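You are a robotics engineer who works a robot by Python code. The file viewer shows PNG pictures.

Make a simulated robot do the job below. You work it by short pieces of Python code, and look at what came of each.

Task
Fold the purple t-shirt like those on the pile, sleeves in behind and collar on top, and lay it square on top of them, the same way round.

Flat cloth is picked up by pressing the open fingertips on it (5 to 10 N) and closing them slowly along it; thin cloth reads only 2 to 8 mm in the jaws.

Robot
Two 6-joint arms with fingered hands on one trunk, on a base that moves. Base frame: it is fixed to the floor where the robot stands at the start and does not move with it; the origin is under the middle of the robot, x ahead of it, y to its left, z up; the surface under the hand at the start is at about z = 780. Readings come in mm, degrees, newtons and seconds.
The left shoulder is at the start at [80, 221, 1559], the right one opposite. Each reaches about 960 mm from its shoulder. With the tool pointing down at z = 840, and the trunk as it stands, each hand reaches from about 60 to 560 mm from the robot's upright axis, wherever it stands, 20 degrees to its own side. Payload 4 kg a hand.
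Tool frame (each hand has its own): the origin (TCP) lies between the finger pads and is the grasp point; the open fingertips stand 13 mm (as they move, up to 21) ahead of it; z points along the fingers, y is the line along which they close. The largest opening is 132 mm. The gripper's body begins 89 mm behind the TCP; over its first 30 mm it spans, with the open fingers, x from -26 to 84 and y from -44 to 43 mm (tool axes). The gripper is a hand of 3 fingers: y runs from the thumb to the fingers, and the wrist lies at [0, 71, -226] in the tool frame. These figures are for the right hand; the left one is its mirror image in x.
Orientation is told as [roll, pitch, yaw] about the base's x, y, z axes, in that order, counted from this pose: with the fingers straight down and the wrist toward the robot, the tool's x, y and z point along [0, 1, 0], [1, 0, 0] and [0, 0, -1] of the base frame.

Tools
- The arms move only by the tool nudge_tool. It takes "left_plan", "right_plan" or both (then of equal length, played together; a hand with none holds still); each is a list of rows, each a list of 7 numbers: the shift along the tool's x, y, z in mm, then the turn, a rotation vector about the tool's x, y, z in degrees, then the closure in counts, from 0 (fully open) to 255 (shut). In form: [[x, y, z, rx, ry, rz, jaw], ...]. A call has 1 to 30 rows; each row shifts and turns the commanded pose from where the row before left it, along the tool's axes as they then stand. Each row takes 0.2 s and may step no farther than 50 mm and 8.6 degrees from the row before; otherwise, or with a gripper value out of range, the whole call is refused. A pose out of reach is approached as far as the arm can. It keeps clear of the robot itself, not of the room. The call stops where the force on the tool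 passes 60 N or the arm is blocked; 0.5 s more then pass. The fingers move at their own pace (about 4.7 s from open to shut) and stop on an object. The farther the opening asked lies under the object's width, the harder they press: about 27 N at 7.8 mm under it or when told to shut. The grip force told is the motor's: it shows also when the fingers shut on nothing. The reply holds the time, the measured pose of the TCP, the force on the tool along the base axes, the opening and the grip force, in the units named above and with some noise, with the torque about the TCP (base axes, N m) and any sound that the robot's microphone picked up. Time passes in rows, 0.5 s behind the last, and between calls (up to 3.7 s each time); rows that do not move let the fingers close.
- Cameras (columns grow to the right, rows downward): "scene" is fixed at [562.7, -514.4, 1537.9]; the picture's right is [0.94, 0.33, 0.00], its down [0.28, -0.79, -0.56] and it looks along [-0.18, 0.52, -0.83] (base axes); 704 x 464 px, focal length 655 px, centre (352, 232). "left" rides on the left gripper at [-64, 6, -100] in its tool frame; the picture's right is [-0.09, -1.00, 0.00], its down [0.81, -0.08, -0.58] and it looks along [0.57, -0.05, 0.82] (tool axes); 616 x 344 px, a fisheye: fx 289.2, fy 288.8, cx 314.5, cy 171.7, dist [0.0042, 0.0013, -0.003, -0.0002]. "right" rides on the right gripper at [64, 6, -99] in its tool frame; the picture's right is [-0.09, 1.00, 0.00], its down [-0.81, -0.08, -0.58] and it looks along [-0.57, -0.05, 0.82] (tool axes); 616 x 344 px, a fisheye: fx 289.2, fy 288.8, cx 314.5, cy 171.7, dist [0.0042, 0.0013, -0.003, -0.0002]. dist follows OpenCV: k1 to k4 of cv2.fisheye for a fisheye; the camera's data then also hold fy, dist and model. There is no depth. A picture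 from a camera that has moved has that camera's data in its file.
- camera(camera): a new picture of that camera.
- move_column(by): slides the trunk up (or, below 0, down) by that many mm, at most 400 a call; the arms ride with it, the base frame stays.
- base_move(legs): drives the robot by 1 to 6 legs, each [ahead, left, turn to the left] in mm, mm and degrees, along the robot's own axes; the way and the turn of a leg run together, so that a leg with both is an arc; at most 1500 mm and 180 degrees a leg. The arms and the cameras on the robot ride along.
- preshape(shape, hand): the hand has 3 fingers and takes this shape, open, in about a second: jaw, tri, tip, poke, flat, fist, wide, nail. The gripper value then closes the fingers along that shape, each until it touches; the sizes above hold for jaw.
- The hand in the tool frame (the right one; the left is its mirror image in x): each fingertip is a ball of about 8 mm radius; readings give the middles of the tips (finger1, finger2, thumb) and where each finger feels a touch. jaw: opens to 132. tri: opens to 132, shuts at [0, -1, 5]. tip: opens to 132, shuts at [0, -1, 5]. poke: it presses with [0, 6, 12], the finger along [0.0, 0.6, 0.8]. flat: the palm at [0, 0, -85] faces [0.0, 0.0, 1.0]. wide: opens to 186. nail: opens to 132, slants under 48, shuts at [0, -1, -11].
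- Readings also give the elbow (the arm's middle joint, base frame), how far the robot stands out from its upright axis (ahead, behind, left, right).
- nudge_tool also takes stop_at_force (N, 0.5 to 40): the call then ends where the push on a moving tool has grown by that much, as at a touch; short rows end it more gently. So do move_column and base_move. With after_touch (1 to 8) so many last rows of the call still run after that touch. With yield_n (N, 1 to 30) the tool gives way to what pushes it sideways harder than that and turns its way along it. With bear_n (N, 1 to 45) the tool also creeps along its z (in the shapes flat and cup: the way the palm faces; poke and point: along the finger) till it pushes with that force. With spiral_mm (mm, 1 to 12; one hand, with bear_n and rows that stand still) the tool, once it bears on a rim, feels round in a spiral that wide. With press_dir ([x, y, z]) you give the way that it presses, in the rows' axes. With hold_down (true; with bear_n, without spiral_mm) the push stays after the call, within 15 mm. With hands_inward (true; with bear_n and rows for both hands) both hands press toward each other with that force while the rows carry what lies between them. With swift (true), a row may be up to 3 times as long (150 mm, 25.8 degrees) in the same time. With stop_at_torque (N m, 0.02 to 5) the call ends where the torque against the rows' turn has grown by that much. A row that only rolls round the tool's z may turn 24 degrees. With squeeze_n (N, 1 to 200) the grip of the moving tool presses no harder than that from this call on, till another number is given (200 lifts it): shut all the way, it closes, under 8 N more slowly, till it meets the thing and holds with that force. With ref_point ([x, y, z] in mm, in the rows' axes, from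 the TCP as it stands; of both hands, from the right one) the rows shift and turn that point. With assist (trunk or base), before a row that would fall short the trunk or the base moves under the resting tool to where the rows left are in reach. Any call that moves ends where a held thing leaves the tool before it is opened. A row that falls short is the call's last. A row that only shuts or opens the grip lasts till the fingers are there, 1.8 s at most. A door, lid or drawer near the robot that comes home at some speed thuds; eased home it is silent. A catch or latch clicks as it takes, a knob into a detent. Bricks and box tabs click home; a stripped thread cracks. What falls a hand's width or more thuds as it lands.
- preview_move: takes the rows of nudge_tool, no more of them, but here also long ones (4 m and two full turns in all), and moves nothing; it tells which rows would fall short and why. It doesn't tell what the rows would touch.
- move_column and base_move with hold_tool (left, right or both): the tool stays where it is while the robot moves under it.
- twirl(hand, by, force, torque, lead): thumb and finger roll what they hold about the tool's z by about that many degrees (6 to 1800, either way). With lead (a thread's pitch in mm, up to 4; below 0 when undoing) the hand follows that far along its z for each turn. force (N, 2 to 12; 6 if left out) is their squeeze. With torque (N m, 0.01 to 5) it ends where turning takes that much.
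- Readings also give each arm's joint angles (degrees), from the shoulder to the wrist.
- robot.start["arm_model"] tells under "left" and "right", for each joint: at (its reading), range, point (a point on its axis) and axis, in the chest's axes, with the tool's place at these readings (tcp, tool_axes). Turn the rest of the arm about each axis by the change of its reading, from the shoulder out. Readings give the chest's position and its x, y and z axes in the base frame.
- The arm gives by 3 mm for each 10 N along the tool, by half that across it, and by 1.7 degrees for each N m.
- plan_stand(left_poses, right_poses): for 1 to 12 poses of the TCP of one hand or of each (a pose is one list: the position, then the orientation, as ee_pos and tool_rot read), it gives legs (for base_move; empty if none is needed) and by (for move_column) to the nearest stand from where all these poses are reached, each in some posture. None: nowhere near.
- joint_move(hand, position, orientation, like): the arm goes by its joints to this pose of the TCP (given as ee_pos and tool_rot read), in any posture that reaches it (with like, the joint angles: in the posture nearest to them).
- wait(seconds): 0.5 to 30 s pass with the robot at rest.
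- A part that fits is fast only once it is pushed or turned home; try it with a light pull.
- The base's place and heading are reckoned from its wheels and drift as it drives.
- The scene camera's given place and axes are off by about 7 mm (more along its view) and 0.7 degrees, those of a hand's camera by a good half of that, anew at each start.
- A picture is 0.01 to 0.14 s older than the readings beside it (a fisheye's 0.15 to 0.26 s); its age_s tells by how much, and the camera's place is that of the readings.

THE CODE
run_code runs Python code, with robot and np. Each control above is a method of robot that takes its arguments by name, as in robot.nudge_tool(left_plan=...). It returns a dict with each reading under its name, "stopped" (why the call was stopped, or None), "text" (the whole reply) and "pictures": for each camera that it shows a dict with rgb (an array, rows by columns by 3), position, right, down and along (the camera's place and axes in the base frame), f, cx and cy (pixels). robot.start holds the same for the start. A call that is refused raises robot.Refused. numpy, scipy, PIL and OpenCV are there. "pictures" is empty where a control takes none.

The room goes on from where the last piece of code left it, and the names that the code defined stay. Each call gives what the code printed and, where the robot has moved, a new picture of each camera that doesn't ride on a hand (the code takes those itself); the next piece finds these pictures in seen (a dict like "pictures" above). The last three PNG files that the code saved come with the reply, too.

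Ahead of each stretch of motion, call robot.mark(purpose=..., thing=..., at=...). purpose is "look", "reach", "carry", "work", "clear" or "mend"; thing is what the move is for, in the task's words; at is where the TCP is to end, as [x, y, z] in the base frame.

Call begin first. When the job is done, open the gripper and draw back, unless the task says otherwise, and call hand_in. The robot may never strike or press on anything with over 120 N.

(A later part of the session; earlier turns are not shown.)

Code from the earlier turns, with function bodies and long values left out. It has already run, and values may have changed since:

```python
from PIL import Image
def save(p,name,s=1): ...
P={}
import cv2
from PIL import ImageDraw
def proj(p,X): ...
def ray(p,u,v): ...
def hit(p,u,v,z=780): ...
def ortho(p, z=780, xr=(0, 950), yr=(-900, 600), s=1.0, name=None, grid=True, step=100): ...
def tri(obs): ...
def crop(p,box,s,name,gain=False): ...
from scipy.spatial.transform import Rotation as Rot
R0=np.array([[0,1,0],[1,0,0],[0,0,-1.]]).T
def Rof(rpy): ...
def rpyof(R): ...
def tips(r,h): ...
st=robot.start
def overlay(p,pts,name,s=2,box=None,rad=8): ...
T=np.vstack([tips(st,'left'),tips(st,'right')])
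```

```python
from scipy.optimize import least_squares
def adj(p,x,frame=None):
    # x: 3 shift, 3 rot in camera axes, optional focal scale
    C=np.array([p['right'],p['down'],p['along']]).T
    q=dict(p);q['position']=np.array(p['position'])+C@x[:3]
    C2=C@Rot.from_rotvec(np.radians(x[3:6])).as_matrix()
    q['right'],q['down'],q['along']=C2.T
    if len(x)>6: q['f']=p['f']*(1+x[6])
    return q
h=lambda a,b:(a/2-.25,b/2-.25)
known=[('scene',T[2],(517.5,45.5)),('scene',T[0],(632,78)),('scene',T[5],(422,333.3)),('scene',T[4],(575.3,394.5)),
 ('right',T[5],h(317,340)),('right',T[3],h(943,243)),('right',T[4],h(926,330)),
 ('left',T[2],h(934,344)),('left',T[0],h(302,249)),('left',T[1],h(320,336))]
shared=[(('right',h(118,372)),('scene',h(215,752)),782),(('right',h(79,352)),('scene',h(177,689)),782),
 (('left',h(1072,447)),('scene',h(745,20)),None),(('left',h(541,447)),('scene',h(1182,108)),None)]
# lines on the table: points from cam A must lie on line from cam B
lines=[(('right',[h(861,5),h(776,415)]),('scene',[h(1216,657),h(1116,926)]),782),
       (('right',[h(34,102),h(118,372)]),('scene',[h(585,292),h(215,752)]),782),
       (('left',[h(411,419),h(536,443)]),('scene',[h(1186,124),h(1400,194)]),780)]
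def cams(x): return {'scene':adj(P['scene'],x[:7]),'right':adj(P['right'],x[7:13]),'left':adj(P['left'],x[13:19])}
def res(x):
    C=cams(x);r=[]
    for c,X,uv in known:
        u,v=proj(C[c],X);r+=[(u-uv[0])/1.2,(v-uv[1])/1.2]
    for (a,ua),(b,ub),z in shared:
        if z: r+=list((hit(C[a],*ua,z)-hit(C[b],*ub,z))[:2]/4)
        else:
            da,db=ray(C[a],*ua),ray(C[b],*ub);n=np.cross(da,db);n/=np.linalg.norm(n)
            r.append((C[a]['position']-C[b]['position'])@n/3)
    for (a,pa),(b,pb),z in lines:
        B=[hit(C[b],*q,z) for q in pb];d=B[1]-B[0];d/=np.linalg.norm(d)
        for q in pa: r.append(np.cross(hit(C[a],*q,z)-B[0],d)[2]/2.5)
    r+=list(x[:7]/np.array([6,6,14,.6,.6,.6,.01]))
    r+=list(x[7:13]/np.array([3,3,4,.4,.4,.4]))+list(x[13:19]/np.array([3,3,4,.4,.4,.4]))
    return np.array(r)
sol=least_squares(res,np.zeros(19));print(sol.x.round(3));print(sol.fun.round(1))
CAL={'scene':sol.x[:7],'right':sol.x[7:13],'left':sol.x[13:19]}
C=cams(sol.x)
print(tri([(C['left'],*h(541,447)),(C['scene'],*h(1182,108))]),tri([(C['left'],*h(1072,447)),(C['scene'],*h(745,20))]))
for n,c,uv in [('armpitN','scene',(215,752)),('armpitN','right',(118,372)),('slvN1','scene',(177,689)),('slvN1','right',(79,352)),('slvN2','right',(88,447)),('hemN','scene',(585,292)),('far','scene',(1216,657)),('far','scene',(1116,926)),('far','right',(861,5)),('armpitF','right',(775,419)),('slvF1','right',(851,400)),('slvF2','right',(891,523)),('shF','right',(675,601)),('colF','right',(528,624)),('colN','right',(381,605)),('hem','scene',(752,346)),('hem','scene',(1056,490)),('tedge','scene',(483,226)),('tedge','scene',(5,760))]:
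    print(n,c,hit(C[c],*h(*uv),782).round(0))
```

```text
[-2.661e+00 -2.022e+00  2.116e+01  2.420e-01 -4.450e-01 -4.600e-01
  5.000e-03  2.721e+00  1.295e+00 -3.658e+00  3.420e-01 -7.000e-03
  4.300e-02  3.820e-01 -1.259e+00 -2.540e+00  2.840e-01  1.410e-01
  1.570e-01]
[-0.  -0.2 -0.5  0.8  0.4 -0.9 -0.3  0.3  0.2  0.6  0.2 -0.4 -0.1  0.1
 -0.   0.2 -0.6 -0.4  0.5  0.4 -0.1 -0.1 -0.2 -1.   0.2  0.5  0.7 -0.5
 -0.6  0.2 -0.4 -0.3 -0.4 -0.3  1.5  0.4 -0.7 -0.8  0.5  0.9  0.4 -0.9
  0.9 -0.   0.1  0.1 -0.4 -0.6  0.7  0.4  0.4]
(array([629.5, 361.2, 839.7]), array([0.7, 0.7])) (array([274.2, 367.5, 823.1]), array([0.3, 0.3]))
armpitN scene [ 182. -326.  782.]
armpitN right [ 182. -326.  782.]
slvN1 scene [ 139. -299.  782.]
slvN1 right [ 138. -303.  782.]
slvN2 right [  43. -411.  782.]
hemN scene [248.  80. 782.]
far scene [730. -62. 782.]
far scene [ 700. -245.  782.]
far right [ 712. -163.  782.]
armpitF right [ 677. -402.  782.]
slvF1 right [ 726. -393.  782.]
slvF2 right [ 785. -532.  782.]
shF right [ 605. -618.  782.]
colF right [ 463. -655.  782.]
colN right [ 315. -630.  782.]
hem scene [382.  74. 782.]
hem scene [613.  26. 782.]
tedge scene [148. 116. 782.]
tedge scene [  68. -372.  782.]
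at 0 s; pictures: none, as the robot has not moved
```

```python
import time
TA=-9.1
U=np.array([np.cos(np.radians(TA)),np.sin(np.radians(TA)),0]);V=np.array([-U[1],U[0],0]);Z=np.array([0,0,1.])
def B(u,v,z): return u*U+v*V+z*Z
def TB(X): X=np.asarray(X,float);return np.array([X@U,X@V,X[2]])
def orthoT(p,z=782,ur=(50,900),vr=(-700,550),s=1.0,name=None,step=50,grid=True):
    W=int((vr[1]-vr[0])*s);H=int((ur[1]-ur[0])*s)
    jj,ii=np.meshgrid(np.arange(W),np.arange(H))
    X=(ur[1]-ii/s)[...,None]*U+(vr[1]-jj/s)[...,None]*V+z*Z
    u,v=proj(p,X)
    I=Image.fromarray(cv2.remap(p['rgb'],u.astype(np.float32),v.astype(np.float32),cv2.INTER_CUBIC))
    if grid:
        D=ImageDraw.Draw(I,'RGBA')
        for x in range(int(np.ceil(ur[0]/step))*step,int(ur[1])+1,step):
            D.line([(0,(ur[1]-x)*s),(W,(ur[1]-x)*s)],fill=(255,255,0,90 if x%100==0 else 40));D.text((2,(ur[1]-x)*s),str(x),fill=(255,0,0,255))
        for y in range(int(np.ceil(vr[0]/step))*step,int(vr[1])+1,step):
            D.line([((vr[1]-y)*s,0),((vr[1]-y)*s,H)],fill=(255,255,0,90 if y%100==0 else 40));D.text(((vr[1]-y)*s+2,2),str(y),fill=(255,0,0,255))
    if name:I.save(name)
    return I
orthoT(C['left'],830,(150,650),(120,550),2,'a.png')
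orthoT(C['right'],782,(50,900),(-760,0),1.3,'b.png')
orthoT(C['scene'],782,(50,900),(-450,550),1.2,'c.png')
AM=robot.start['arm_model']
def fk(hd,q,chest=(5.6,0,1558.4),heading=0):
    m=AM[hd];R=np.eye(3);t=np.zeros(3);pts=[];axs=[]
    for i in range(7):
        a=np.array(m['axis'][i]);p=np.array(m['point'][i])
        pts.append(R@p+t);axs.append(R@a)
        if i==2: continue
        Ri=Rot.from_rotvec(a/np.linalg.norm(a)*np.radians(q[i]-m['at'][i])).as_matrix()
        t=R@(p-Ri@p)+t;R=R@Ri
    Cx=Rot.from_euler('z',heading,degrees=True).as_matrix()@np.array([[1,0,-.0036],[0,1,0],[.0036,0,1]]).T
    c=np.array(chest)
    return Cx@(R@np.array(m['tcp'])+t)+c,Cx@R@np.array(m['tool_axes']).T,np.array(pts)@Cx.T+c,np.array(axs)@Cx.T
print(fk('right',AM['right']['at'])[:3])
```

```text
(array([ 596.79788, -220.9    ,  944.56376]), array([[-1.00720000e-04,  1.00001908e+00,  1.70000000e-03],
       [ 1.00000000e+00,  1.00000000e-04, -2.00000000e-04],
       [-1.99640000e-04,  1.70000000e-03, -1.00001908e+00]]), array([[  80.0744 , -220.8    , 1662.13324],
       [  80.00144, -220.8    , 1558.53216],
       [ 150.4868 , -220.8    , 1470.87728],
       [ 344.43808, -220.8    , 1289.97672],
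       [ 441.51128, -220.8    , 1226.62644],
       [ 667.11148, -220.9    , 1170.31356],
       [ 622.2178 , -220.9    , 1116.67448]]))
at 0 s; pictures: a.png, b.png, c.png
```

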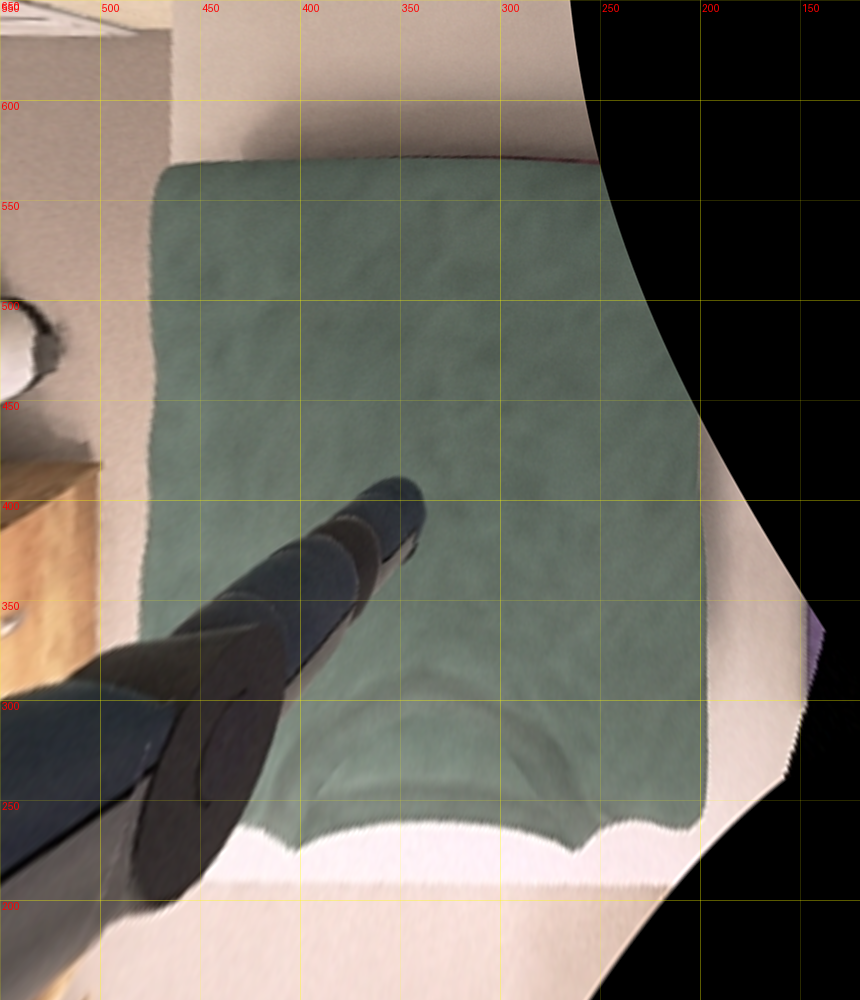

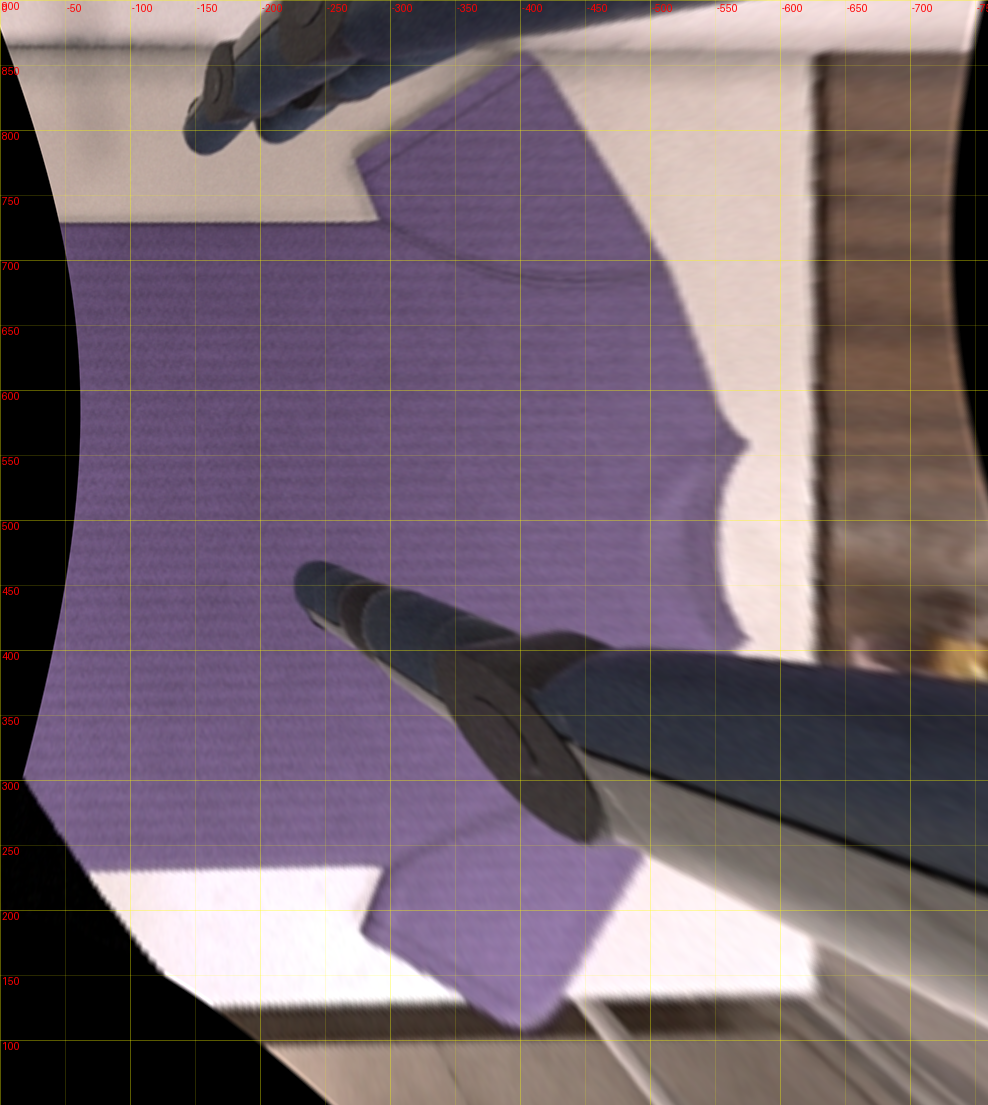

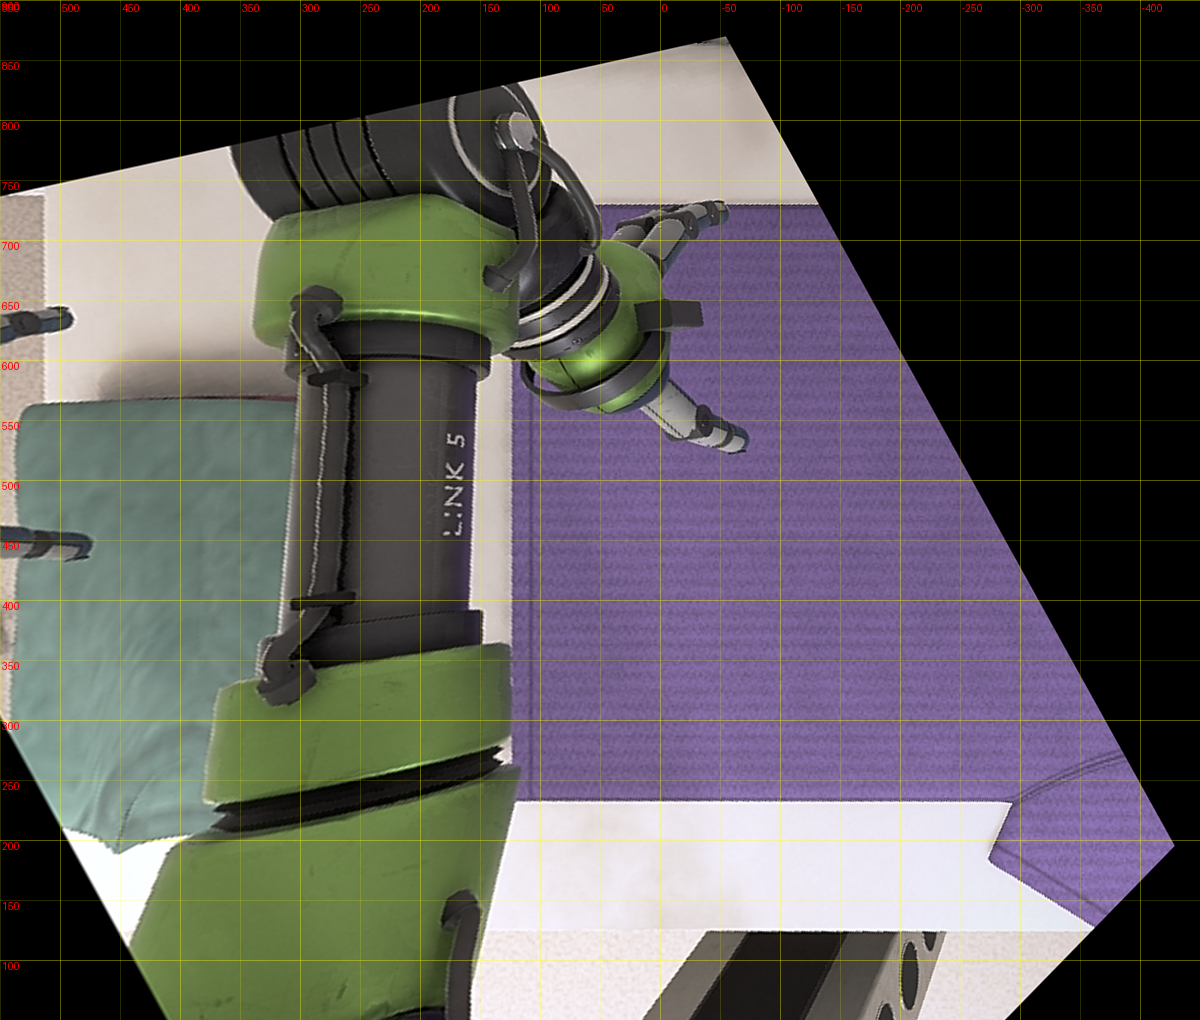

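```python
def Rz(a): return Rot.from_euler('z',a,degrees=True).as_matrix()
def Ry(a): return Rot.from_euler('y',a,degrees=True).as_matrix()
def Rx(a): return Rot.from_euler('x',a,degrees=True).as_matrix()
def RT(psi,tau=0,sig=0): # tau leans hand toward +u, sig leans hand toward +v
    return Rz(TA)@Ry(tau)@Rx(-sig)@Rz(psi)@R0
L1=np.hypot(339.8-74.4,267.3+.4);L2=np.hypot(662.6-339.8,386.6-267.3)
e1_0=np.degrees(np.arctan2(-267.7,265.4));e2_0=np.degrees(np.arctan2(-119.3,322.8));ef_0=np.degrees(np.arctan2(-.2411,.9705))
print(L1,L2,e1_0,e2_0,ef_0)
WR=np.array([0,71.,-226]);FL=np.array([0,-.6384,.7697]) # wrist, flange direction in tool
def ik(hd,X,R,base):
    bx,by,hdg,zc=base
    Rb=Rz(hdg);W=Rb.T@(X+R@WR-np.array([bx,by,0]));Rl=Rb.T@R
    S=np.array([80,221 if hd=='left' else -221,zc]);d=W-S
    az=np.degrees(np.arctan2(d[1],d[0]));r=np.hypot(d[0],d[1]);D=np.linalg.norm(d)
    if D>L1+L2-1 or D<abs(L1-L2)+1: return None
    el=np.degrees(np.arctan2(d[2],r))
    a1=np.degrees(np.arccos((L1**2+D*D-L2**2)/(2*L1*D)));a2=np.degrees(np.arccos((L2**2+D*D-L1**2)/(2*L2*D)))
    e1=el-a1;e2=el+a2;ef=e2-e2_0+ef_0
    j2=38.77+e1-e1_0;j4=37.08+(e2-e1)-(e2_0-e1_0)
    F=Rz(az)@Ry(-ef) # forearm frame, x along the forearm
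    f=F.T@Rl@FL
    j6=-np.degrees(np.arccos(np.clip(f[0],-1,1)));j5=np.degrees(np.arctan2(f[1],-f[2]))
    G=F@Rx(j5)@Ry(-j6);xx=G.T@Rl[:,0];j7=np.degrees(np.arctan2(xx[2],xx[1]))
    E=S+L1*(Rz(az)@Ry(-e1))[:,0]
    q=np.array([az,j2,j4,j5,j6,j7])
    lo=np.array([-107,-66,2,-164,-115,-172]);hi=np.array([107,124,147,164,115,172])
    m=np.minimum(q-lo,hi-q)
    return dict(q=q,m=m.min(),lim=int(m.argmin()),E=Rb@E+[bx,by,0],W=Rb@W+[bx,by,0],S=Rb@S+[bx,by,0])
print(ik('right',np.array([600.1,-221,942.4]),Rof([0,.1,0]),(0,0,0,1559)))
def mar(hd,p,base):
    s=ik(hd,B(*p[:3]),RT(*p[3:]),base);return -99 if s is None else s['m']
def baseT(u,v,h,z): X=B(u,v,0);return (X[0],X[1],h+TA,z)
def F1(psi): return [('left',(265,105,793,psi,0)),('left',(345,105,860,psi,10)),('left',(405,105,800,psi,30)),('right',(170,-350,793,psi,0)),('right',(345,-360,950,psi,10)),('right',(510,-360,800,psi,30))]
def F2(psi): return [('left',(700,105,793,psi,0)),('left',(620,105,860,psi,-10)),('left',(555,105,800,psi,-30)),('right',(785,-350,793,psi,0)),('right',(620,-360,950,psi,-10)),('right',(460,-360,800,psi,-30))]
for nm,ps in [('F1',F1(180)),('F2',F2(180)),('both',F1(180)+F2(180))]:
    out=[]
    for u in range(-300,41,20):
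        for v in range(-340,161,20):
            for hh in (0,9.1):
                for z in range(1200,1590,50):
                    b=baseT(u,v,hh,z);m=99
                    for hd,p in ps:
                        m=min(m,mar(hd,p,b))
                        if m<-5:break
                    if m>-5: out.append((round(m,1),u,v,hh,z))
    out.sort(reverse=True);print(nm,len(out),out[:12]); print([o for o in out if o[2]>-100][:10])
```

```text
376.9621333768154 344.1399860521878 -45.24719466373865 -20.283238073558458 -13.951476181169332
{'q': array([   0.        ,   40.48725779,   33.25385597,    0.        ,
       -113.71233447,    0.        ]), 'm': np.float64(1.2876655254537326), 'lim': 4, 'E': array([ 353.30305368, -221.        , 1299.37355518]), 'W': array([ 671.49433607, -221.        , 1168.27573747]), 'S': array([  80., -221., 1559.])}
F1 1981 [(np.float64(21.6), -20, 140, 0, 1450), (np.float64(21.1), -20, 120, 0, 1450), (np.float64(21.0), 0, 120, 0, 1450), (np.float64(21.0), 0, 100, 0, 1500), (np.float64(20.7), -40, 120, 0, 1450), (np.float64(20.5), 0, 140, 0, 1450), (np.float64(20.1), 0, 160, 0, 1450), (np.float64(19.8), -20, 160, 0, 1450), (np.float64(19.7), 0, 100, 0, 1450), (np.float64(19.0), -20, 100, 0, 1450), (np.float64(18.6), 0, 80, 0, 1500), (np.float64(18.5), -40, 100, 0, 1450)]
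[(np.float64(21.6), -20, 140, 0, 1450), (np.float64(21.1), -20, 120, 0, 1450), (np.float64(21.0), 0, 120, 0, 1450), (np.float64(21.0), 0, 100, 0, 1500), (np.float64(20.7), -40, 120, 0, 1450), (np.float64(20.5), 0, 140, 0, 1450), (np.float64(20.1), 0, 160, 0, 1450), (np.float64(19.8), -20, 160, 0, 1450), (np.float64(19.7), 0, 100, 0, 1450), (np.float64(19.0), -20, 100, 0, 1450)]
F2 751 [(np.float64(24.7), 40, 140, 9.1, 1350), (np.float64(22.8), 40, 160, 9.1, 1300), (np.float64(22.8), 40, 120, 9.1, 1350), (np.float64(22.5), 40, 80, 9.1, 1400), (np.float64(22.4), 20, 160, 9.1, 1300), (np.float64(21.0), 40, 140, 9.1, 1300), (np.float64(20.9), 40, 100, 9.1, 1350), (np.float64(20.7), 40, 160, 0, 1300), (np.float64(20.6), 20, 140, 9.1, 1300), (np.float64(20.3), 40, 160, 9.1, 1350), (np.float64(20.3), 20, 100, 9.1, 1350), (np.float64(20.2), 20, 120, 9.1, 1350)]
[(np.float64(24.7), 40, 140, 9.1, 1350), (np.float64(22.8), 40, 160, 9.1, 1300), (np.float64(22.8), 40, 120, 9.1, 1350), (np.float64(22.5), 40, 80, 9.1, 1400), (np.float64(22.4), 20, 160, 9.1, 1300), (np.float64(21.0), 40, 140, 9.1, 1300), (np.float64(20.9), 40, 100, 9.1, 1350), (np.float64(20.7), 40, 160, 0, 1300), (np.float64(20.6), 20, 140, 9.1, 1300), (np.float64(20.3), 40, 160, 9.1, 1350)]
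both 199 [(np.float64(8.4), 40, -340, 9.1, 1400), (np.float64(8.4), 20, -320, 9.1, 1400), (np.float64(7.6), 40, 0, 0, 1400), (np.float64(6.7), 20, -300, 9.1, 1400), (np.float64(6.5), 40, -320, 9.1, 1400), (np.float64(6.5), -20, 0, 9.1, 1350), (np.float64(6.3), 40, -260, 0, 1400), (np.float64(6.2), 20, 20, 0, 1350), (np.float64(6.1), 40, -20, 0, 1400), (np.float64(6.1), 20, -300, 0, 1350), (np.float64(5.8), -20, -300, 9.1, 1350), (np.float64(5.4), 20, 40, 0, 1350)]
[(np.float64(7.6), 40, 0, 0, 1400), (np.float64(6.5), -20, 0, 9.1, 1350), (np.float64(6.2), 20, 20, 0, 1350), (np.float64(6.1), 40, -20, 0, 1400), (np.float64(5.4), 20, 40, 0, 1350), (np.float64(4.9), -20, -20, 9.1, 1350), (np.float64(4.7), 40, 40, 0, 1350), (np.float64(4.5), 20, 0, 0, 1350), (np.float64(3.9), 40, 60, 0, 1350), (np.float64(3.9), 40, 20, 0, 1350)]
at 0 s; pictures: none, as the robot has not moved
```

```python
def F1(): return [('left',(265,100,793,165,0)),('left',(345,100,860,170,10)),('left',(405,100,800,172,30)),('right',(172,-352,793,155,0)),('right',(345,-352,950,168,10)),('right',(505,-352,800,175,30))]
def F2(): return [('left',(700,100,793,172,0)),('left',(620,100,860,168,-10)),('left',(555,100,800,165,-30)),('right',(785,-352,793,172,0)),('right',(620,-352,950,165,-10)),('right',(460,-352,800,155,-30))]
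for nm,ps in [('F1',F1()),('F2',F2()),('both',F1()+F2())]:
    out=[]
    for u in range(-140,41,20):
        for v in range(-260,-99,20):
            for hh in (-10,0,9.1):
                for z in range(1250,1590,25):
                    b=baseT(u,v,hh,z);m=99
                    for hd,p in ps:
                        m=min(m,mar(hd,p,b))
                        if m<0:break
                    if m>0: out.append((float(round(m,1)),u,v,hh,z))
    out.sort(reverse=True);print(nm,len(out),out[:14])
def show(ps,b):
    for hd,p in ps:
        s=ik(hd,B(*p[:3]),RT(*p[3:]),b)
        print(hd,p,None if s is None else (s['q'].round(0),'E',TB(s['E']).round(0),'W',TB(s['W']).round(0)))
show(F1()+F2(),baseT(0,-220,0,1375))
# column edges
for uv in [(231,502),(334,386),(141,594),(0,115),(45,5),(165,0)]:
    d=ray(C['scene'],*h(*uv));o=C['scene']['position'];print(uv,[(o+d*(x-o[0])/d[0]).round(0) for x in (0,-100)])
```

```text
F1 1239 [(16.7, 0, -260, 0, 1550), (16.5, 20, -260, -10, 1525), (16.4, 20, -260, 0, 1550), (16.1, 40, -260, -10, 1550), (16.1, 40, -260, -10, 1525), (15.9, 0, -260, 9.1, 1575), (15.7, 20, -240, 0, 1575), (15.7, 20, -260, 9.1, 1575), (15.5, 40, -260, -10, 1500), (15.4, 20, -260, 0, 1525), (15.3, 40, -240, -10, 1550), (15.3, 0, -260, -10, 1500), (15.2, 20, -260, -10, 1500), (15.1, 0, -260, 0, 1525)]
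F2 518 [(25.3, 40, -240, 9.1, 1450), (24.7, 40, -260, 9.1, 1425), (23.4, 20, -240, 9.1, 1425), (23.1, 20, -260, 9.1, 1400), (22.2, 40, -220, 9.1, 1450), (22.0, 0, -260, 9.1, 1375), (21.8, 40, -260, 0, 1375), (21.5, 40, -260, 9.1, 1400), (21.3, 40, -240, 9.1, 1425), (20.9, 40, -240, 0, 1400), (20.9, 40, -260, 9.1, 1450), (20.6, 20, -220, 9.1, 1425), (20.3, 20, -260, 0, 1350), (20.2, 40, -260, 0, 1350)]
both 76 [(8.7, 20, -260, 9.1, 1425), (8.2, 40, -260, 9.1, 1450), (8.2, 40, -260, 0, 1400), (7.4, 20, -240, 9.1, 1425), (6.7, 40, -240, 0, 1400), (6.3, 20, -220, 9.1, 1425), (6.3, 0, -240, 9.1, 1400), (5.6, 40, -240, 9.1, 1450), (5.5, 20, -260, 9.1, 1400), (5.4, 40, -220, 0, 1400), (5.2, 40, -240, 9.1, 1425), (5.2, 40, -260, 0, 1375), (5.2, 0, -220, 9.1, 1400), (5.0, 40, -260, 9.1, 1425)]
left (265, 100, 793, 165, 0) (array([  45.,  -34.,  126.,  -35.,  -73., -115.]), 'E', array([ -45., -125., 1043.]), 'W', array([ 196.,  118., 1019.]))
left (345, 100, 860, 170, 10) (array([  25.,  -17.,  128.,  -18.,  -87., -148.]), 'E', array([  15.,  -30., 1005.]), 'W', array([ 315.,  112., 1095.]))
left (405, 100, 800, 172, 30) (array([  16.,    2.,   99.,   -8.,  -94., -158.]), 'E', array([ 128.,   15., 1001.]), 'W', array([ 457.,  110., 1031.]))
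right (172, -352, 793, 155, 0) (array([ 77., -41., 129., -39., -96., -80.]), 'E', array([  31., -654., 1068.]), 'W', array([ 108., -322., 1019.]))
right (345, -352, 950, 168, 10) (array([  24.,  -11.,  140.,  -19., -104., -154.]), 'E', array([  50., -454.,  999.]), 'W', array([ 316., -337., 1185.]))
right (505, -352, 800, 175, 30) (array([  11.,   16.,   81.,   -5.,  -88., -165.]), 'E', array([ 219., -413., 1026.]), 'W', array([ 557., -346., 1031.]))
left (700, 100, 793, 172, 0) (array([  11.,   30.,   58.,  -16.,  -51., -155.]), 'E', array([ 296.,   44., 1069.]), 'W', array([ 630.,  110., 1019.]))
left (620, 100, 860, 168, -10) (array([  15.,   11.,   95.,  -21.,  -61., -150.]), 'E', array([ 184.,   28., 1014.]), 'W', array([ 512.,  115., 1071.]))
left (555, 100, 800, 165, -30) (array([  21.,   -9.,   99.,  -53.,  -37., -113.]), 'E', array([ 64.,  -5., 998.]), 'W', array([383., 118., 961.]))
right (785, -352, 793, 172, 0) None
right (620, -352, 950, 165, -10) (array([  14.,   14.,  106.,  -21.,  -75., -153.]), 'E', array([ 208., -409., 1022.]), 'W', array([ 513., -334., 1161.]))
right (460, -352, 800, 155, -30) (array([ 29., -21., 109., -62., -49., -95.]), 'E', array([  -6., -489., 1011.]), 'W', array([ 291., -322.,  964.]))
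(231, 502) [array([  0., -99., 623.]), array([-100.,  -26.,  461.])]
(334, 386) [array([  0.,  55., 588.]), array([-100.,  155.,  420.])]
(141, 594) [array([   0., -207.,  655.]), array([-100., -154.,  500.])]
(0, 115) [array([   0., -106., 1031.]), array([-100.,  -35.,  943.])]
(45, 5) [array([   0.,  -46., 1059.]), array([-100.,   36.,  976.])]
(165, 0) [array([   0.,   39., 1003.]), array([-100.,  137.,  910.])]
at 0 s; pictures: none, as the robot has not moved
```

```python
from scipy.spatial.transform import Slerp
S={}
def upd(r):
    S.update({k:v for k,v in r.items() if k not in('pictures','text')});return r
upd(robot.start)
def pose(hd): return np.array(S[hd+'_ee_pos'],float),Rof(S[hd+'_tool_rot'])
def curbase():
    x,y,hh=S['robot x, y, heading'];return (x,y,hh,S['chest position'][2])
def rep(r=None):
    if r is not None: upd(r);print('t',S['time'],'stopped:',r['stopped'])
    for hd in('left','right'):
        X,R=pose(hd);Rt=Rz(-TA)@R;up=-Rt[:,2]
        print(hd,TB(X).round(1),'psi %.1f'%np.degrees(np.arctan2(Rt[1,1],Rt[0,1])),'lean u %.1f v %.1f'%(np.degrees(np.arctan2(up[0],up[2])),np.degrees(np.arctan2(up[1],up[2]))),'F',S[hd+'_force'],'w',S[hd+'_gripper_width'],'g',S[hd+'_grasp_force'],'q',np.round(S[hd+'_joint angles']))
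    print('base',curbase())
def rows_from(hd,path,start=None):
    X,R=start or pose(hd);out=[]
    for Xn,Rn,j in path:
        d=R.T@(Xn-X);rv=Rot.from_matrix(R.T@Rn).as_rotvec(degrees=True)
        out.append([*map(float,d),*map(float,rv),float(j)]);X,R=Xn,Rn
    return out
def mk(P6,j): return (B(*P6[:3]),RT(*P6[3:]),j)
def check(hd,path,base=None,verbose=False):
    base=base or curbase();ms=[]
    for X,R,j in path:
        s=ik(hd,X,R,base);ms.append(-99 if s is None else round(float(s['m'])))
        if verbose and s: print(TB(X).round(0),s['q'].round(0),'E',TB(s['E']).round(0),'W',TB(s['W']).round(0))
    rw=np.array(rows_from(hd,path))
    print(hd,'margins',ms,'max step %.1f mm %.1f deg'%(np.linalg.norm(rw[:,:3],axis=1).max(),np.linalg.norm(rw[:,3:6],axis=1).max()))
def cam(c):
    r=robot.camera(camera=c);return adj(r['pictures'][c],CAL[c])
robot.mark(purpose='reach',thing='purple t-shirt',at=[600,-436,942])
r=robot.base_move(legs=[[0,-215,0]]);rep(r)
sm=lambda t:t*t*(3-2*t)
def approach(hd,goal,N,j0,j1,zmid):
    p0=TB(pose(hd)[0]);path=[]
    for i in range(1,N+1):
        t=i/N;s=sm(t)
        ta=0.8*t+0.2*s
        psi=9.1+(goal[3]-9.1)*ta
        uv=p0[:2]+(np.array(goal[:2])-p0[:2])*sm(t**1.15)
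        z=p0[2]+(goal[2]-p0[2])*t
        path.append(mk((*uv,z,psi,0),j0+(j1-j0)*t))
    return path
pl=approach('left',(265,100,845,165),22,0,165,0);pr=approach('right',(176,-352,845,155),22,0,165,0)
check('left',pl,verbose=True);check('right',pr,verbose=True)
print(robot.preview_move(left_plan=rows_from('left',pl),right_plan=rows_from('right',pr))['text'])
Q={c:cam(c) for c in('left','right','scene')}
orthoT(Q['left'],782,(100,900),(-150,550),1.2,'a.png');orthoT(Q['right'],782,(50,900),(-760,-200),1.2,'b.png');orthoT(Q['scene'],782,(50,900),(-450,550),1.2,'c.png')
```

```text
t 2.3 stopped: None
left [590.5  98.7 941.5] psi 8.8 lean u 0.1 v -0.1 F [0.1, 0.1, -0.4] w 131.9 g 0.0 q [   0.   39.    0.   37.    0. -116.    0.]
right [ 659.1 -337.9  941.9] psi 8.8 lean u 0.2 v -0.1 F [0.0, 0.3, 0.3] w 131.9 g 0.1 q [   0.   39.    0.   37.    0. -116.    0.]
base (-0.8, -214.3, -0.2, 1558.4)
[590.  99. 937.] [   1.   40.   33.   -4. -113.   -6.] E [ 346.   64. 1297.] W [ 658.  117. 1163.]
[587.  99. 933.] [   1.   39.   34.   -7. -112.  -11.] E [ 341.   67. 1293.] W [ 653.  124. 1159.]
[581.  99. 928.] [   2.   37.   37.  -11. -112.  -17.] E [ 331.   69. 1284.] W [ 644.  132. 1154.]
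[573.  99. 924.] [   3.   34.   41.  -15. -112.  -23.] E [ 317.   71. 1271.] W [ 631.  139. 1150.]
[562.  99. 920.] [   4.   31.   46.  -19. -112.  -30.] E [ 298.   71. 1257.] W [ 615.  146. 1146.]
[549.  99. 915.] [   6.   27.   52.  -23. -112.  -37.] E [ 277.   70. 1242.] W [ 595.  152. 1141.]
[533.  99. 911.] [   7.   23.   58.  -26. -111.  -43.] E [ 253.   68. 1228.] W [ 572.  158. 1137.]
[515.  99. 906.] [   8.   18.   64.  -30. -109.  -50.] E [ 227.   65. 1215.] W [ 546.  163. 1132.]
[495.  99. 902.] [  10.   14.   69.  -32. -107.  -56.] E [ 200.   60. 1204.] W [ 518.  166. 1128.]
[474.  99. 898.] [  11.    9.   75.  -34. -105.  -62.] E [ 171.   53. 1195.] W [ 487.  169. 1124.]
[452.  99. 893.] [  13.    5.   80.  -36. -101.  -67.] E [ 142.   45. 1188.] W [ 455.  170. 1119.]
[429.  99. 889.] [ 15.  -0.  85. -38. -98. -72.] E [ 114.   35. 1183.] W [ 423.  170. 1115.]
[405.  99. 884.] [ 17.  -5.  89. -39. -94. -76.] E [  86.   23. 1182.] W [ 390.  169. 1110.]
[382. 100. 880.] [ 19.  -9.  92. -39. -90. -80.] E [  60.   10. 1182.] W [ 357.  166. 1106.]
[360. 100. 876.] [ 21. -13.  95. -40. -86. -84.] E [  37.   -5. 1184.] W [ 326.  162. 1102.]
[338. 100. 871.] [ 23. -17.  98. -40. -81. -86.] E [  17.  -20. 1188.] W [ 297.  158. 1097.]
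[318. 100. 867.] [ 26. -21. 100. -41. -77. -89.] E [  -0.  -35. 1194.] W [ 270.  152. 1093.]
[301. 100. 863.] [ 28. -24. 101. -41. -72. -92.] E [ -14.  -50. 1199.] W [ 247.  146. 1089.]
[286. 100. 858.] [ 30. -26. 102. -41. -68. -94.] E [ -24.  -63. 1205.] W [ 227.  139. 1084.]
[275. 100. 854.] [ 31. -28. 102. -41. -63. -97.] E [ -31.  -74. 1210.] W [ 212.  132. 1080.]
[268. 100. 849.] [  32.  -30.  102.  -41.  -59. -101.] E [ -37.  -81. 1214.] W [ 201.  125. 1075.]
[265. 100. 845.] [  31.  -31.  102.  -40.  -54. -105.] E [ -43.  -82. 1216.] W [ 196.  118. 1071.]
left margins [2, 3, 3, 3, 3, 3, 4, 6, 8, 10, 14, 17, 21, 25, 29, 34, 38, 42, 40, 38, 36, 35] max step 23.8 mm 7.8 deg
[ 658. -338.  937.] [   1.   40.   33.   -3. -113.   -5.] E [ 414. -373. 1296.] W [ 727. -320. 1163.]
[ 654. -338.  933.] [   1.   39.   35.   -7. -113.  -11.] E [ 407. -370. 1290.] W [ 720. -313. 1159.]
[ 645. -338.  929.] [   2.   36.   39.  -11. -114.  -16.] E [ 394. -369. 1278.] W [ 709. -307. 1155.]
[ 633. -339.  924.] [   3.   32.   45.  -14. -114.  -22.] E [ 375. -369. 1263.] W [ 693. -300. 1150.]
[ 617. -339.  920.] [   4.   28.   51.  -18. -115.  -29.] E [ 351. -369. 1246.] W [ 672. -294. 1146.]
[ 597. -340.  915.] [   6.   23.   58.  -22. -115.  -35.] E [ 324. -372. 1229.] W [ 646. -288. 1141.]
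[ 574. -340.  911.] [   7.   18.   65.  -25. -115.  -41.] E [ 294. -376. 1214.] W [ 616. -284. 1137.]
[ 547. -341.  907.] [   9.   13.   72.  -28. -113.  -47.] E [ 261. -381. 1201.] W [ 582. -279. 1133.]
[ 518. -342.  902.] [  11.    7.   79.  -31. -112.  -53.] E [ 226. -389. 1191.] W [ 545. -276. 1128.]
[ 486. -343.  898.] [  13.    1.   85.  -33. -109.  -58.] E [ 190. -400. 1184.] W [ 505. -274. 1124.]
[ 453. -344.  893.] [  16.   -5.   90.  -34. -107.  -62.] E [ 155. -414. 1182.] W [ 463. -274. 1119.]
[ 419. -345.  889.] [  19.  -10.   95.  -35. -104.  -64.] E [ 121. -431. 1183.] W [ 420. -274. 1115.]
[ 384. -346.  885.] [  23.  -16.   99.  -36. -101.  -66.] E [  91. -452. 1187.] W [ 376. -275. 1111.]
[ 350. -347.  880.] [ 28. -21. 103. -36. -98. -67.] E [  67. -477. 1195.] W [ 333. -278. 1106.]
[ 316. -348.  876.] [ 34. -26. 105. -36. -95. -66.] E [  52. -507. 1205.] W [ 291. -282. 1102.]
[ 284. -349.  871.] [ 43. -30. 106. -36. -94. -63.] E [  50. -539. 1215.] W [ 251. -286. 1097.]
[ 255. -350.  867.] [ 53. -34. 107. -35. -94. -59.] E [  63. -571. 1224.] W [ 215. -291. 1093.]
[ 229. -350.  863.] [ 64. -36. 107. -33. -95. -54.] E [  93. -597. 1231.] W [ 182. -297. 1089.]
[ 207. -351.  858.] [ 77. -37. 107. -30. -96. -48.] E [ 132. -612. 1235.] W [ 155. -303. 1084.]
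[ 191. -352.  854.] [ 88. -38. 106. -28. -98. -43.] E [ 170. -613. 1237.] W [ 133. -310. 1080.]
[ 180. -352.  849.] [ 96. -38. 106. -27. -98. -41.] E [ 198. -609. 1238.] W [ 119. -316. 1075.]
[ 176. -352.  845.] [101. -38. 105. -27. -97. -41.] E [ 214. -605. 1238.] W [ 112. -322. 1071.]
right margins [2, 2, 1, 1, 0, 0, 0, 2, 3, 6, 8, 11, 14, 17, 20, 21, 21, 20, 19, 17, 11, 6] max step 35.0 mm 7.3 deg
left hand would fall short: row 19, 20, 21, 22 (row 19: the arm would meet the robot's body; short by 5.0 mm and 2.0 degrees; no clear posture reaches the last pose from here; it does with the base 100.0 mm ahead and 0.0 to the left; it does with the tool turned by [-14.0, 6.0, 0.0] degrees about the base axes; with assist the robot looks for a place from which the rows are in reach)
left fingertips at the last pose, as now bent (base frame): [[213.0, 99.0, 840.0], [203.0, 77.0, 841.0], [344.0, 28.0, 842.0]]
right fingertips at the last pose, as now bent (base frame): [[48.0, -343.0, 841.0], [62.0, -323.0, 841.0], [179.0, -416.0, 842.0]]
at 2 s; pictures: scene, a.png, b.png, c.png
```

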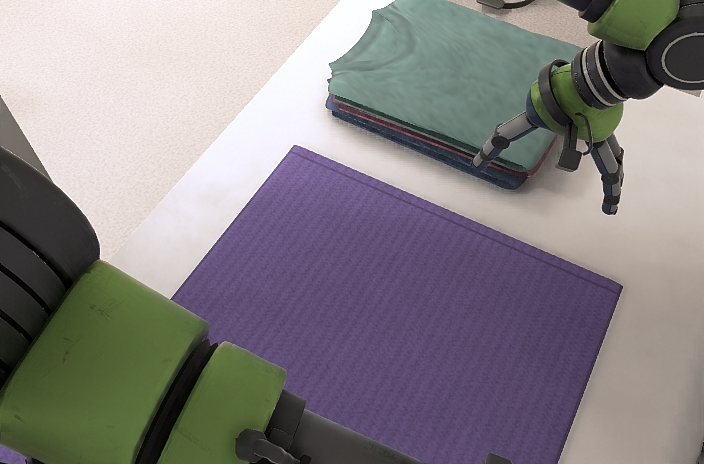

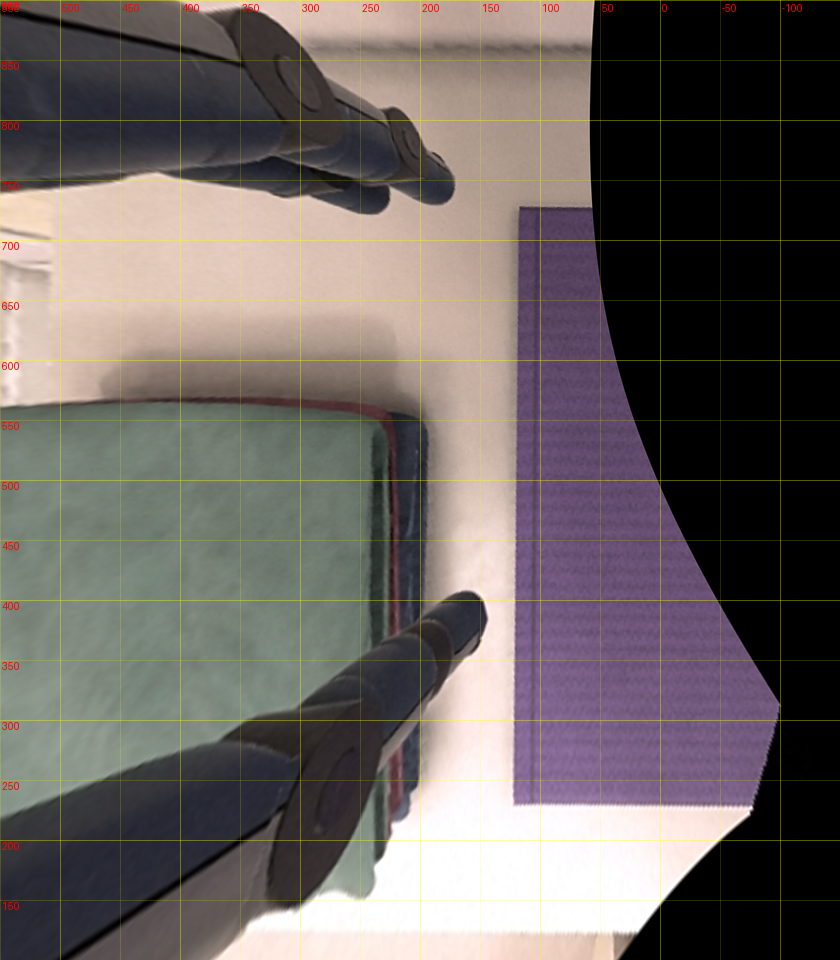

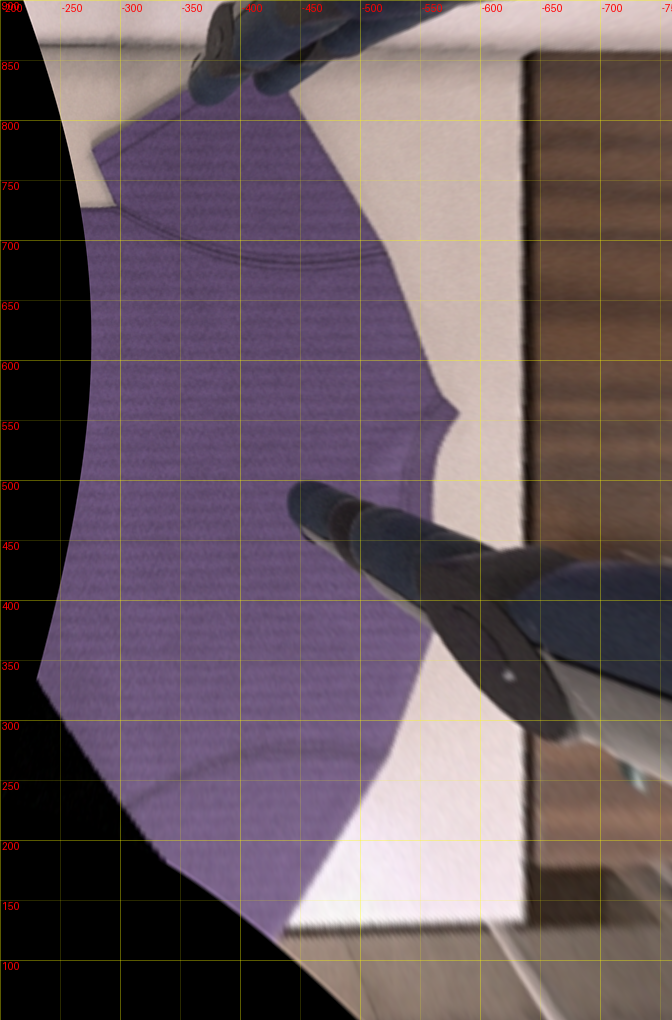

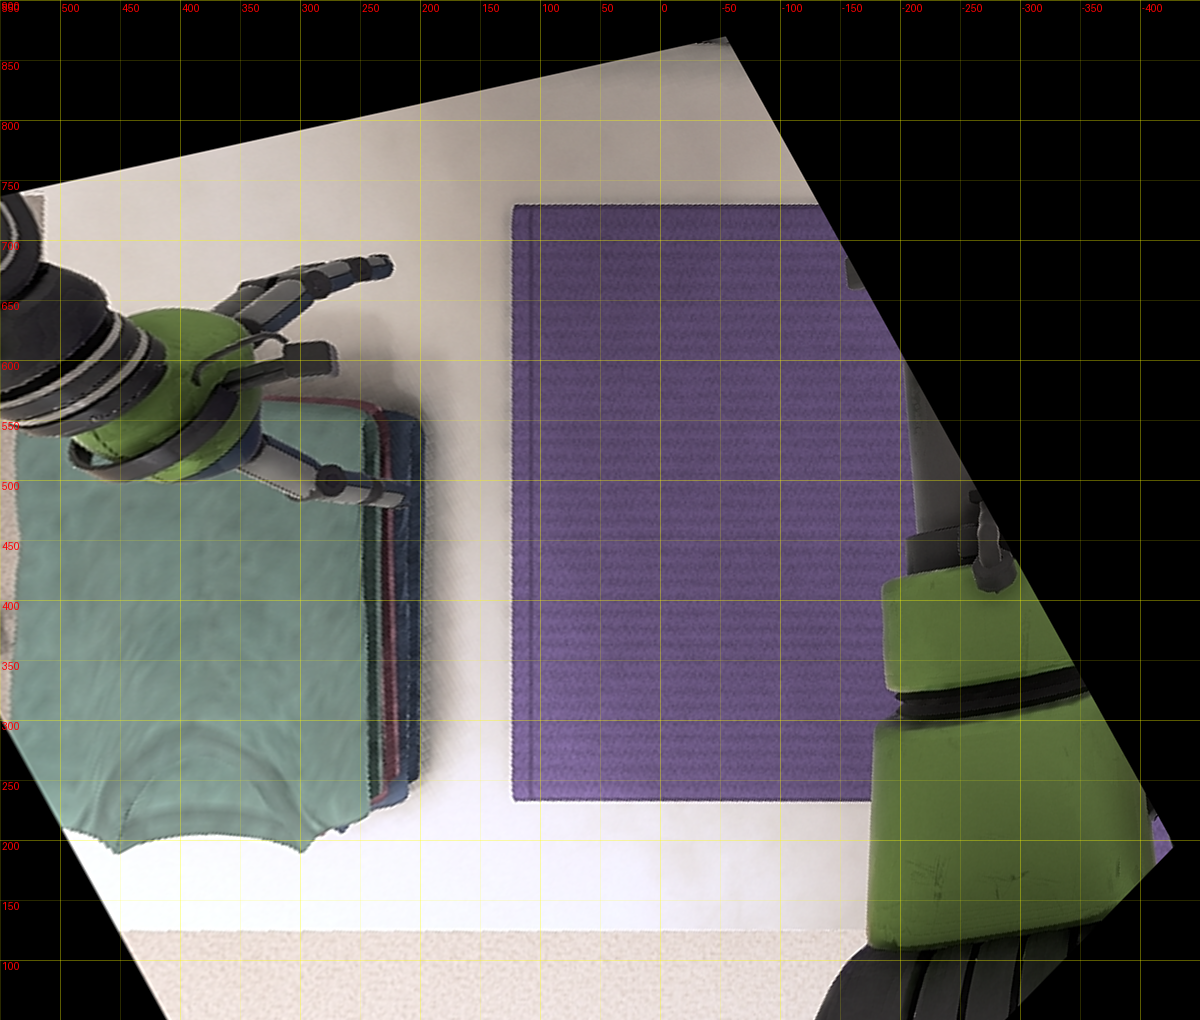

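```python
def approach2(hd,goal,N,j0,j1,ex=1.6):
    p0=TB(pose(hd)[0]);path=[]
    for i in range(1,N+1):
        t=i/N;s=sm(t)
        psi=8.8+(goal[3]-8.8)*(0.8*t+0.2*s)
        uv=p0[:2]+(np.array(goal[:2])-p0[:2])*sm(t**ex)
        z=p0[2]+(goal[2]-p0[2])*sm(t**1.5)
        path.append(mk((*uv,z,psi,0),j0+(j1-j0)*t))
    return path
DZ=125
pl=approach2('left',(697,95,835+DZ,175),23,0,178);pr=approach2('right',(780,-346,835+DZ,172),23,0,178,2.2)
check('left',pl);check('right',pr,verbose=True)
print(robot.preview_move(left_plan=rows_from('left',pl),right_plan=rows_from('right',pr))['text'])
b=list(curbase());b[3]-=DZ
show([('left',(697,95,793,175,0)),('left',(620,95,845,175,-15)),('left',(563,95,800,175,-35)),('right',(786,-346,790,172,0)),('right',(620,-346,915,166,-15)),('right',(473,-346,800,160,-35))],b)
```

```text
left margins [1, 1, 2, 2, 3, 5, 7, 10, 13, 16, 20, 24, 29, 34, 39, 43, 48, 52, 45, 36, 28, 19, 10] max step 8.9 mm 7.9 deg
[ 659. -338.  942.] [   1.   40.   35.   -4. -114.   -5.] E [ 413. -373. 1295.] W [ 728. -320. 1168.]
[ 659. -338.  942.] [   1.   39.   35.   -7. -114.  -11.] E [ 410. -370. 1294.] W [ 725. -313. 1168.]
[ 659. -338.  942.] [   2.   39.   37.  -11. -114.  -17.] E [ 407. -367. 1290.] W [ 722. -305. 1168.]
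[ 659. -338.  942.] [   3.   38.   38.  -15. -113.  -24.] E [ 402. -364. 1286.] W [ 718. -298. 1168.]
[ 660. -338.  942.] [   4.   37.   40.  -19. -112.  -30.] E [ 396. -362. 1281.] W [ 713. -291. 1168.]
[ 660. -338.  943.] [   4.   35.   43.  -23. -111.  -37.] E [ 389. -360. 1276.] W [ 707. -285. 1169.]
[ 661. -338.  943.] [   5.   34.   45.  -27. -109.  -44.] E [ 382. -359. 1270.] W [ 701. -279. 1169.]
[ 662. -338.  944.] [   6.   33.   48.  -30. -107.  -51.] E [ 374. -358. 1264.] W [ 694. -275. 1170.]
[ 664. -338.  945.] [   6.   31.   50.  -33. -104.  -58.] E [ 366. -358. 1258.] W [ 688. -271. 1171.]
[ 667. -338.  946.] [   7.   30.   53.  -35. -101.  -64.] E [ 359. -358. 1253.] W [ 681. -269. 1172.]
[ 671. -339.  947.] [  7.  29.  55. -37. -97. -71.] E [ 353. -359. 1248.] W [ 676. -268. 1173.]
[ 677. -339.  948.] [  7.  28.  57. -39. -93. -78.] E [ 347. -360. 1245.] W [ 671. -268. 1174.]
[ 683. -340.  949.] [  7.  27.  58. -40. -89. -84.] E [ 343. -362. 1242.] W [ 668. -270. 1175.]
[ 691. -340.  950.] [  7.  26.  59. -40. -84. -91.] E [ 341. -364. 1240.] W [ 667. -273. 1176.]
[ 700. -341.  952.] [  6.  26.  60. -39. -79. -97.] E [ 340. -366. 1239.] W [ 667. -278. 1178.]
[ 711. -341.  953.] [   6.   26.   60.  -38.  -74. -104.] E [ 342. -367. 1240.] W [ 670. -283. 1179.]
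[ 722. -342.  955.] [   5.   27.   59.  -37.  -69. -110.] E [ 345. -370. 1242.] W [ 674. -290. 1181.]
[ 735. -343.  956.] [   4.   28.   58.  -35.  -64. -117.] E [ 350. -372. 1245.] W [ 680. -297. 1182.]
[ 747. -344.  957.] [   3.   29.   56.  -32.  -59. -125.] E [ 357. -374. 1249.] W [ 688. -305. 1183.]
[ 759. -345.  958.] [   2.   30.   54.  -28.  -55. -132.] E [ 364. -376. 1254.] W [ 696. -313. 1184.]
[ 770. -345.  959.] [   1.   31.   52.  -24.  -51. -140.] E [ 372. -379. 1259.] W [ 703. -321. 1185.]
[ 777. -346.  960.] [   0.   32.   51.  -20.  -48. -149.] E [ 377. -381. 1262.] W [ 708. -329. 1186.]
[ 780. -346.  960.] [  -1.   32.   51.  -14.  -46. -157.] E [ 378. -384. 1263.] W [ 710. -336. 1186.]
right margins [1, 1, 1, 2, 3, 4, 6, 8, 11, 14, 18, 22, 26, 31, 36, 41, 46, 51, 47, 40, 32, 23, 15] max step 12.7 mm 7.8 deg
every row is in reach
left fingertips at the last pose, as now bent (base frame): [[632.0, 15.0, 956.0], [626.0, -9.0, 956.0], [774.0, -33.0, 957.0]]
right fingertips at the last pose, as now bent (base frame): [[639.0, -453.0, 957.0], [646.0, -430.0, 957.0], [785.0, -485.0, 958.0]]
left (697, 95, 793, 175, 0) (array([  -0.,   32.,   45.,  -14.,  -39., -159.]), 'E', array([ 306.,   53., 1135.]), 'W', array([ 626.,  101., 1019.]))
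left (620, 95, 845, 175, -15) (array([   2.,    6.,   87.,  -19.,  -41., -155.]), 'E', array([ 156.,   34., 1065.]), 'W', array([ 493.,  101., 1045.]))
left (563, 95, 800, 175, -35) (array([  7.,  -9.,  86., -79., -18., -93.]), 'E', array([  62.,   15., 1057.]), 'W', array([375., 101., 945.]))
right (786, -346, 790, 172, 0) (array([  -1.,   39.,   32.,  -19.,  -33., -152.]), 'E', array([ 409., -380., 1166.]), 'W', array([ 716., -336., 1016.]))
right (620, -346, 915, 166, -15) (array([   5.,   -3.,  109.,  -24.,  -57., -146.]), 'E', array([ 166., -413., 1057.]), 'W', array([ 495., -329., 1115.]))
right (473, -346, 800, 160, -35) (array([ 25., -28., 101., -84., -45., -70.]), 'E', array([  27., -498., 1085.]), 'W', array([ 289., -322.,  947.]))
at 2 s; pictures: scene
```

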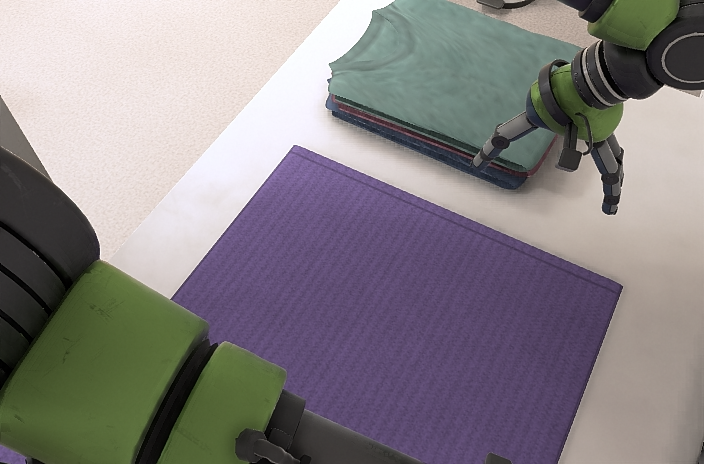

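```python
robot.mark(purpose='reach',thing='far hem corner and far sleeve of the purple t-shirt',at=list(B(780,-346,835)))
r=robot.nudge_tool(left_plan=rows_from('left',pl),right_plan=rows_from('right',pr));rep(r)
print(S['left_fingertips'],S['right_fingertips'])
Q={c:cam(c) for c in('left','right','scene')}
save(Q['right'],'a.png',2);orthoT(Q['right'],782,(450,950),(-550,200),1.6,'b.png');orthoT(Q['left'],782,(450,950),(-550,200),1.6,'c.png')
```

```text
t 8.3 stopped: None
left [694.3  95.8 961.4] psi 175.1 lean u -0.1 v 0.3 F [0.0, 0.2, 0.3] w 39.5 g 0.0 q [ -0.  28.   0.  59.  12. -48. 162.]
right [ 777.7 -344.5  962. ] psi 172.1 lean u -0.3 v 0.0 F [0.1, 0.1, -0.2] w 39.5 g 0.1 q [   1.   31.    0.   54.  -14.  -47. -158.]
base (-0.8, -214.0, -0.1, 1558.4)
[[-13.1, 28.1, 5.1], [11.8, 28.2, 5.2], [-0.5, -28.9, 4.3]] [[12.0, 28.1, 4.7], [-11.6, 28.1, 5.3], [-0.5, -29.1, 3.8]]
at 8 s; pictures: scene, a.png, b.png, c.png
```

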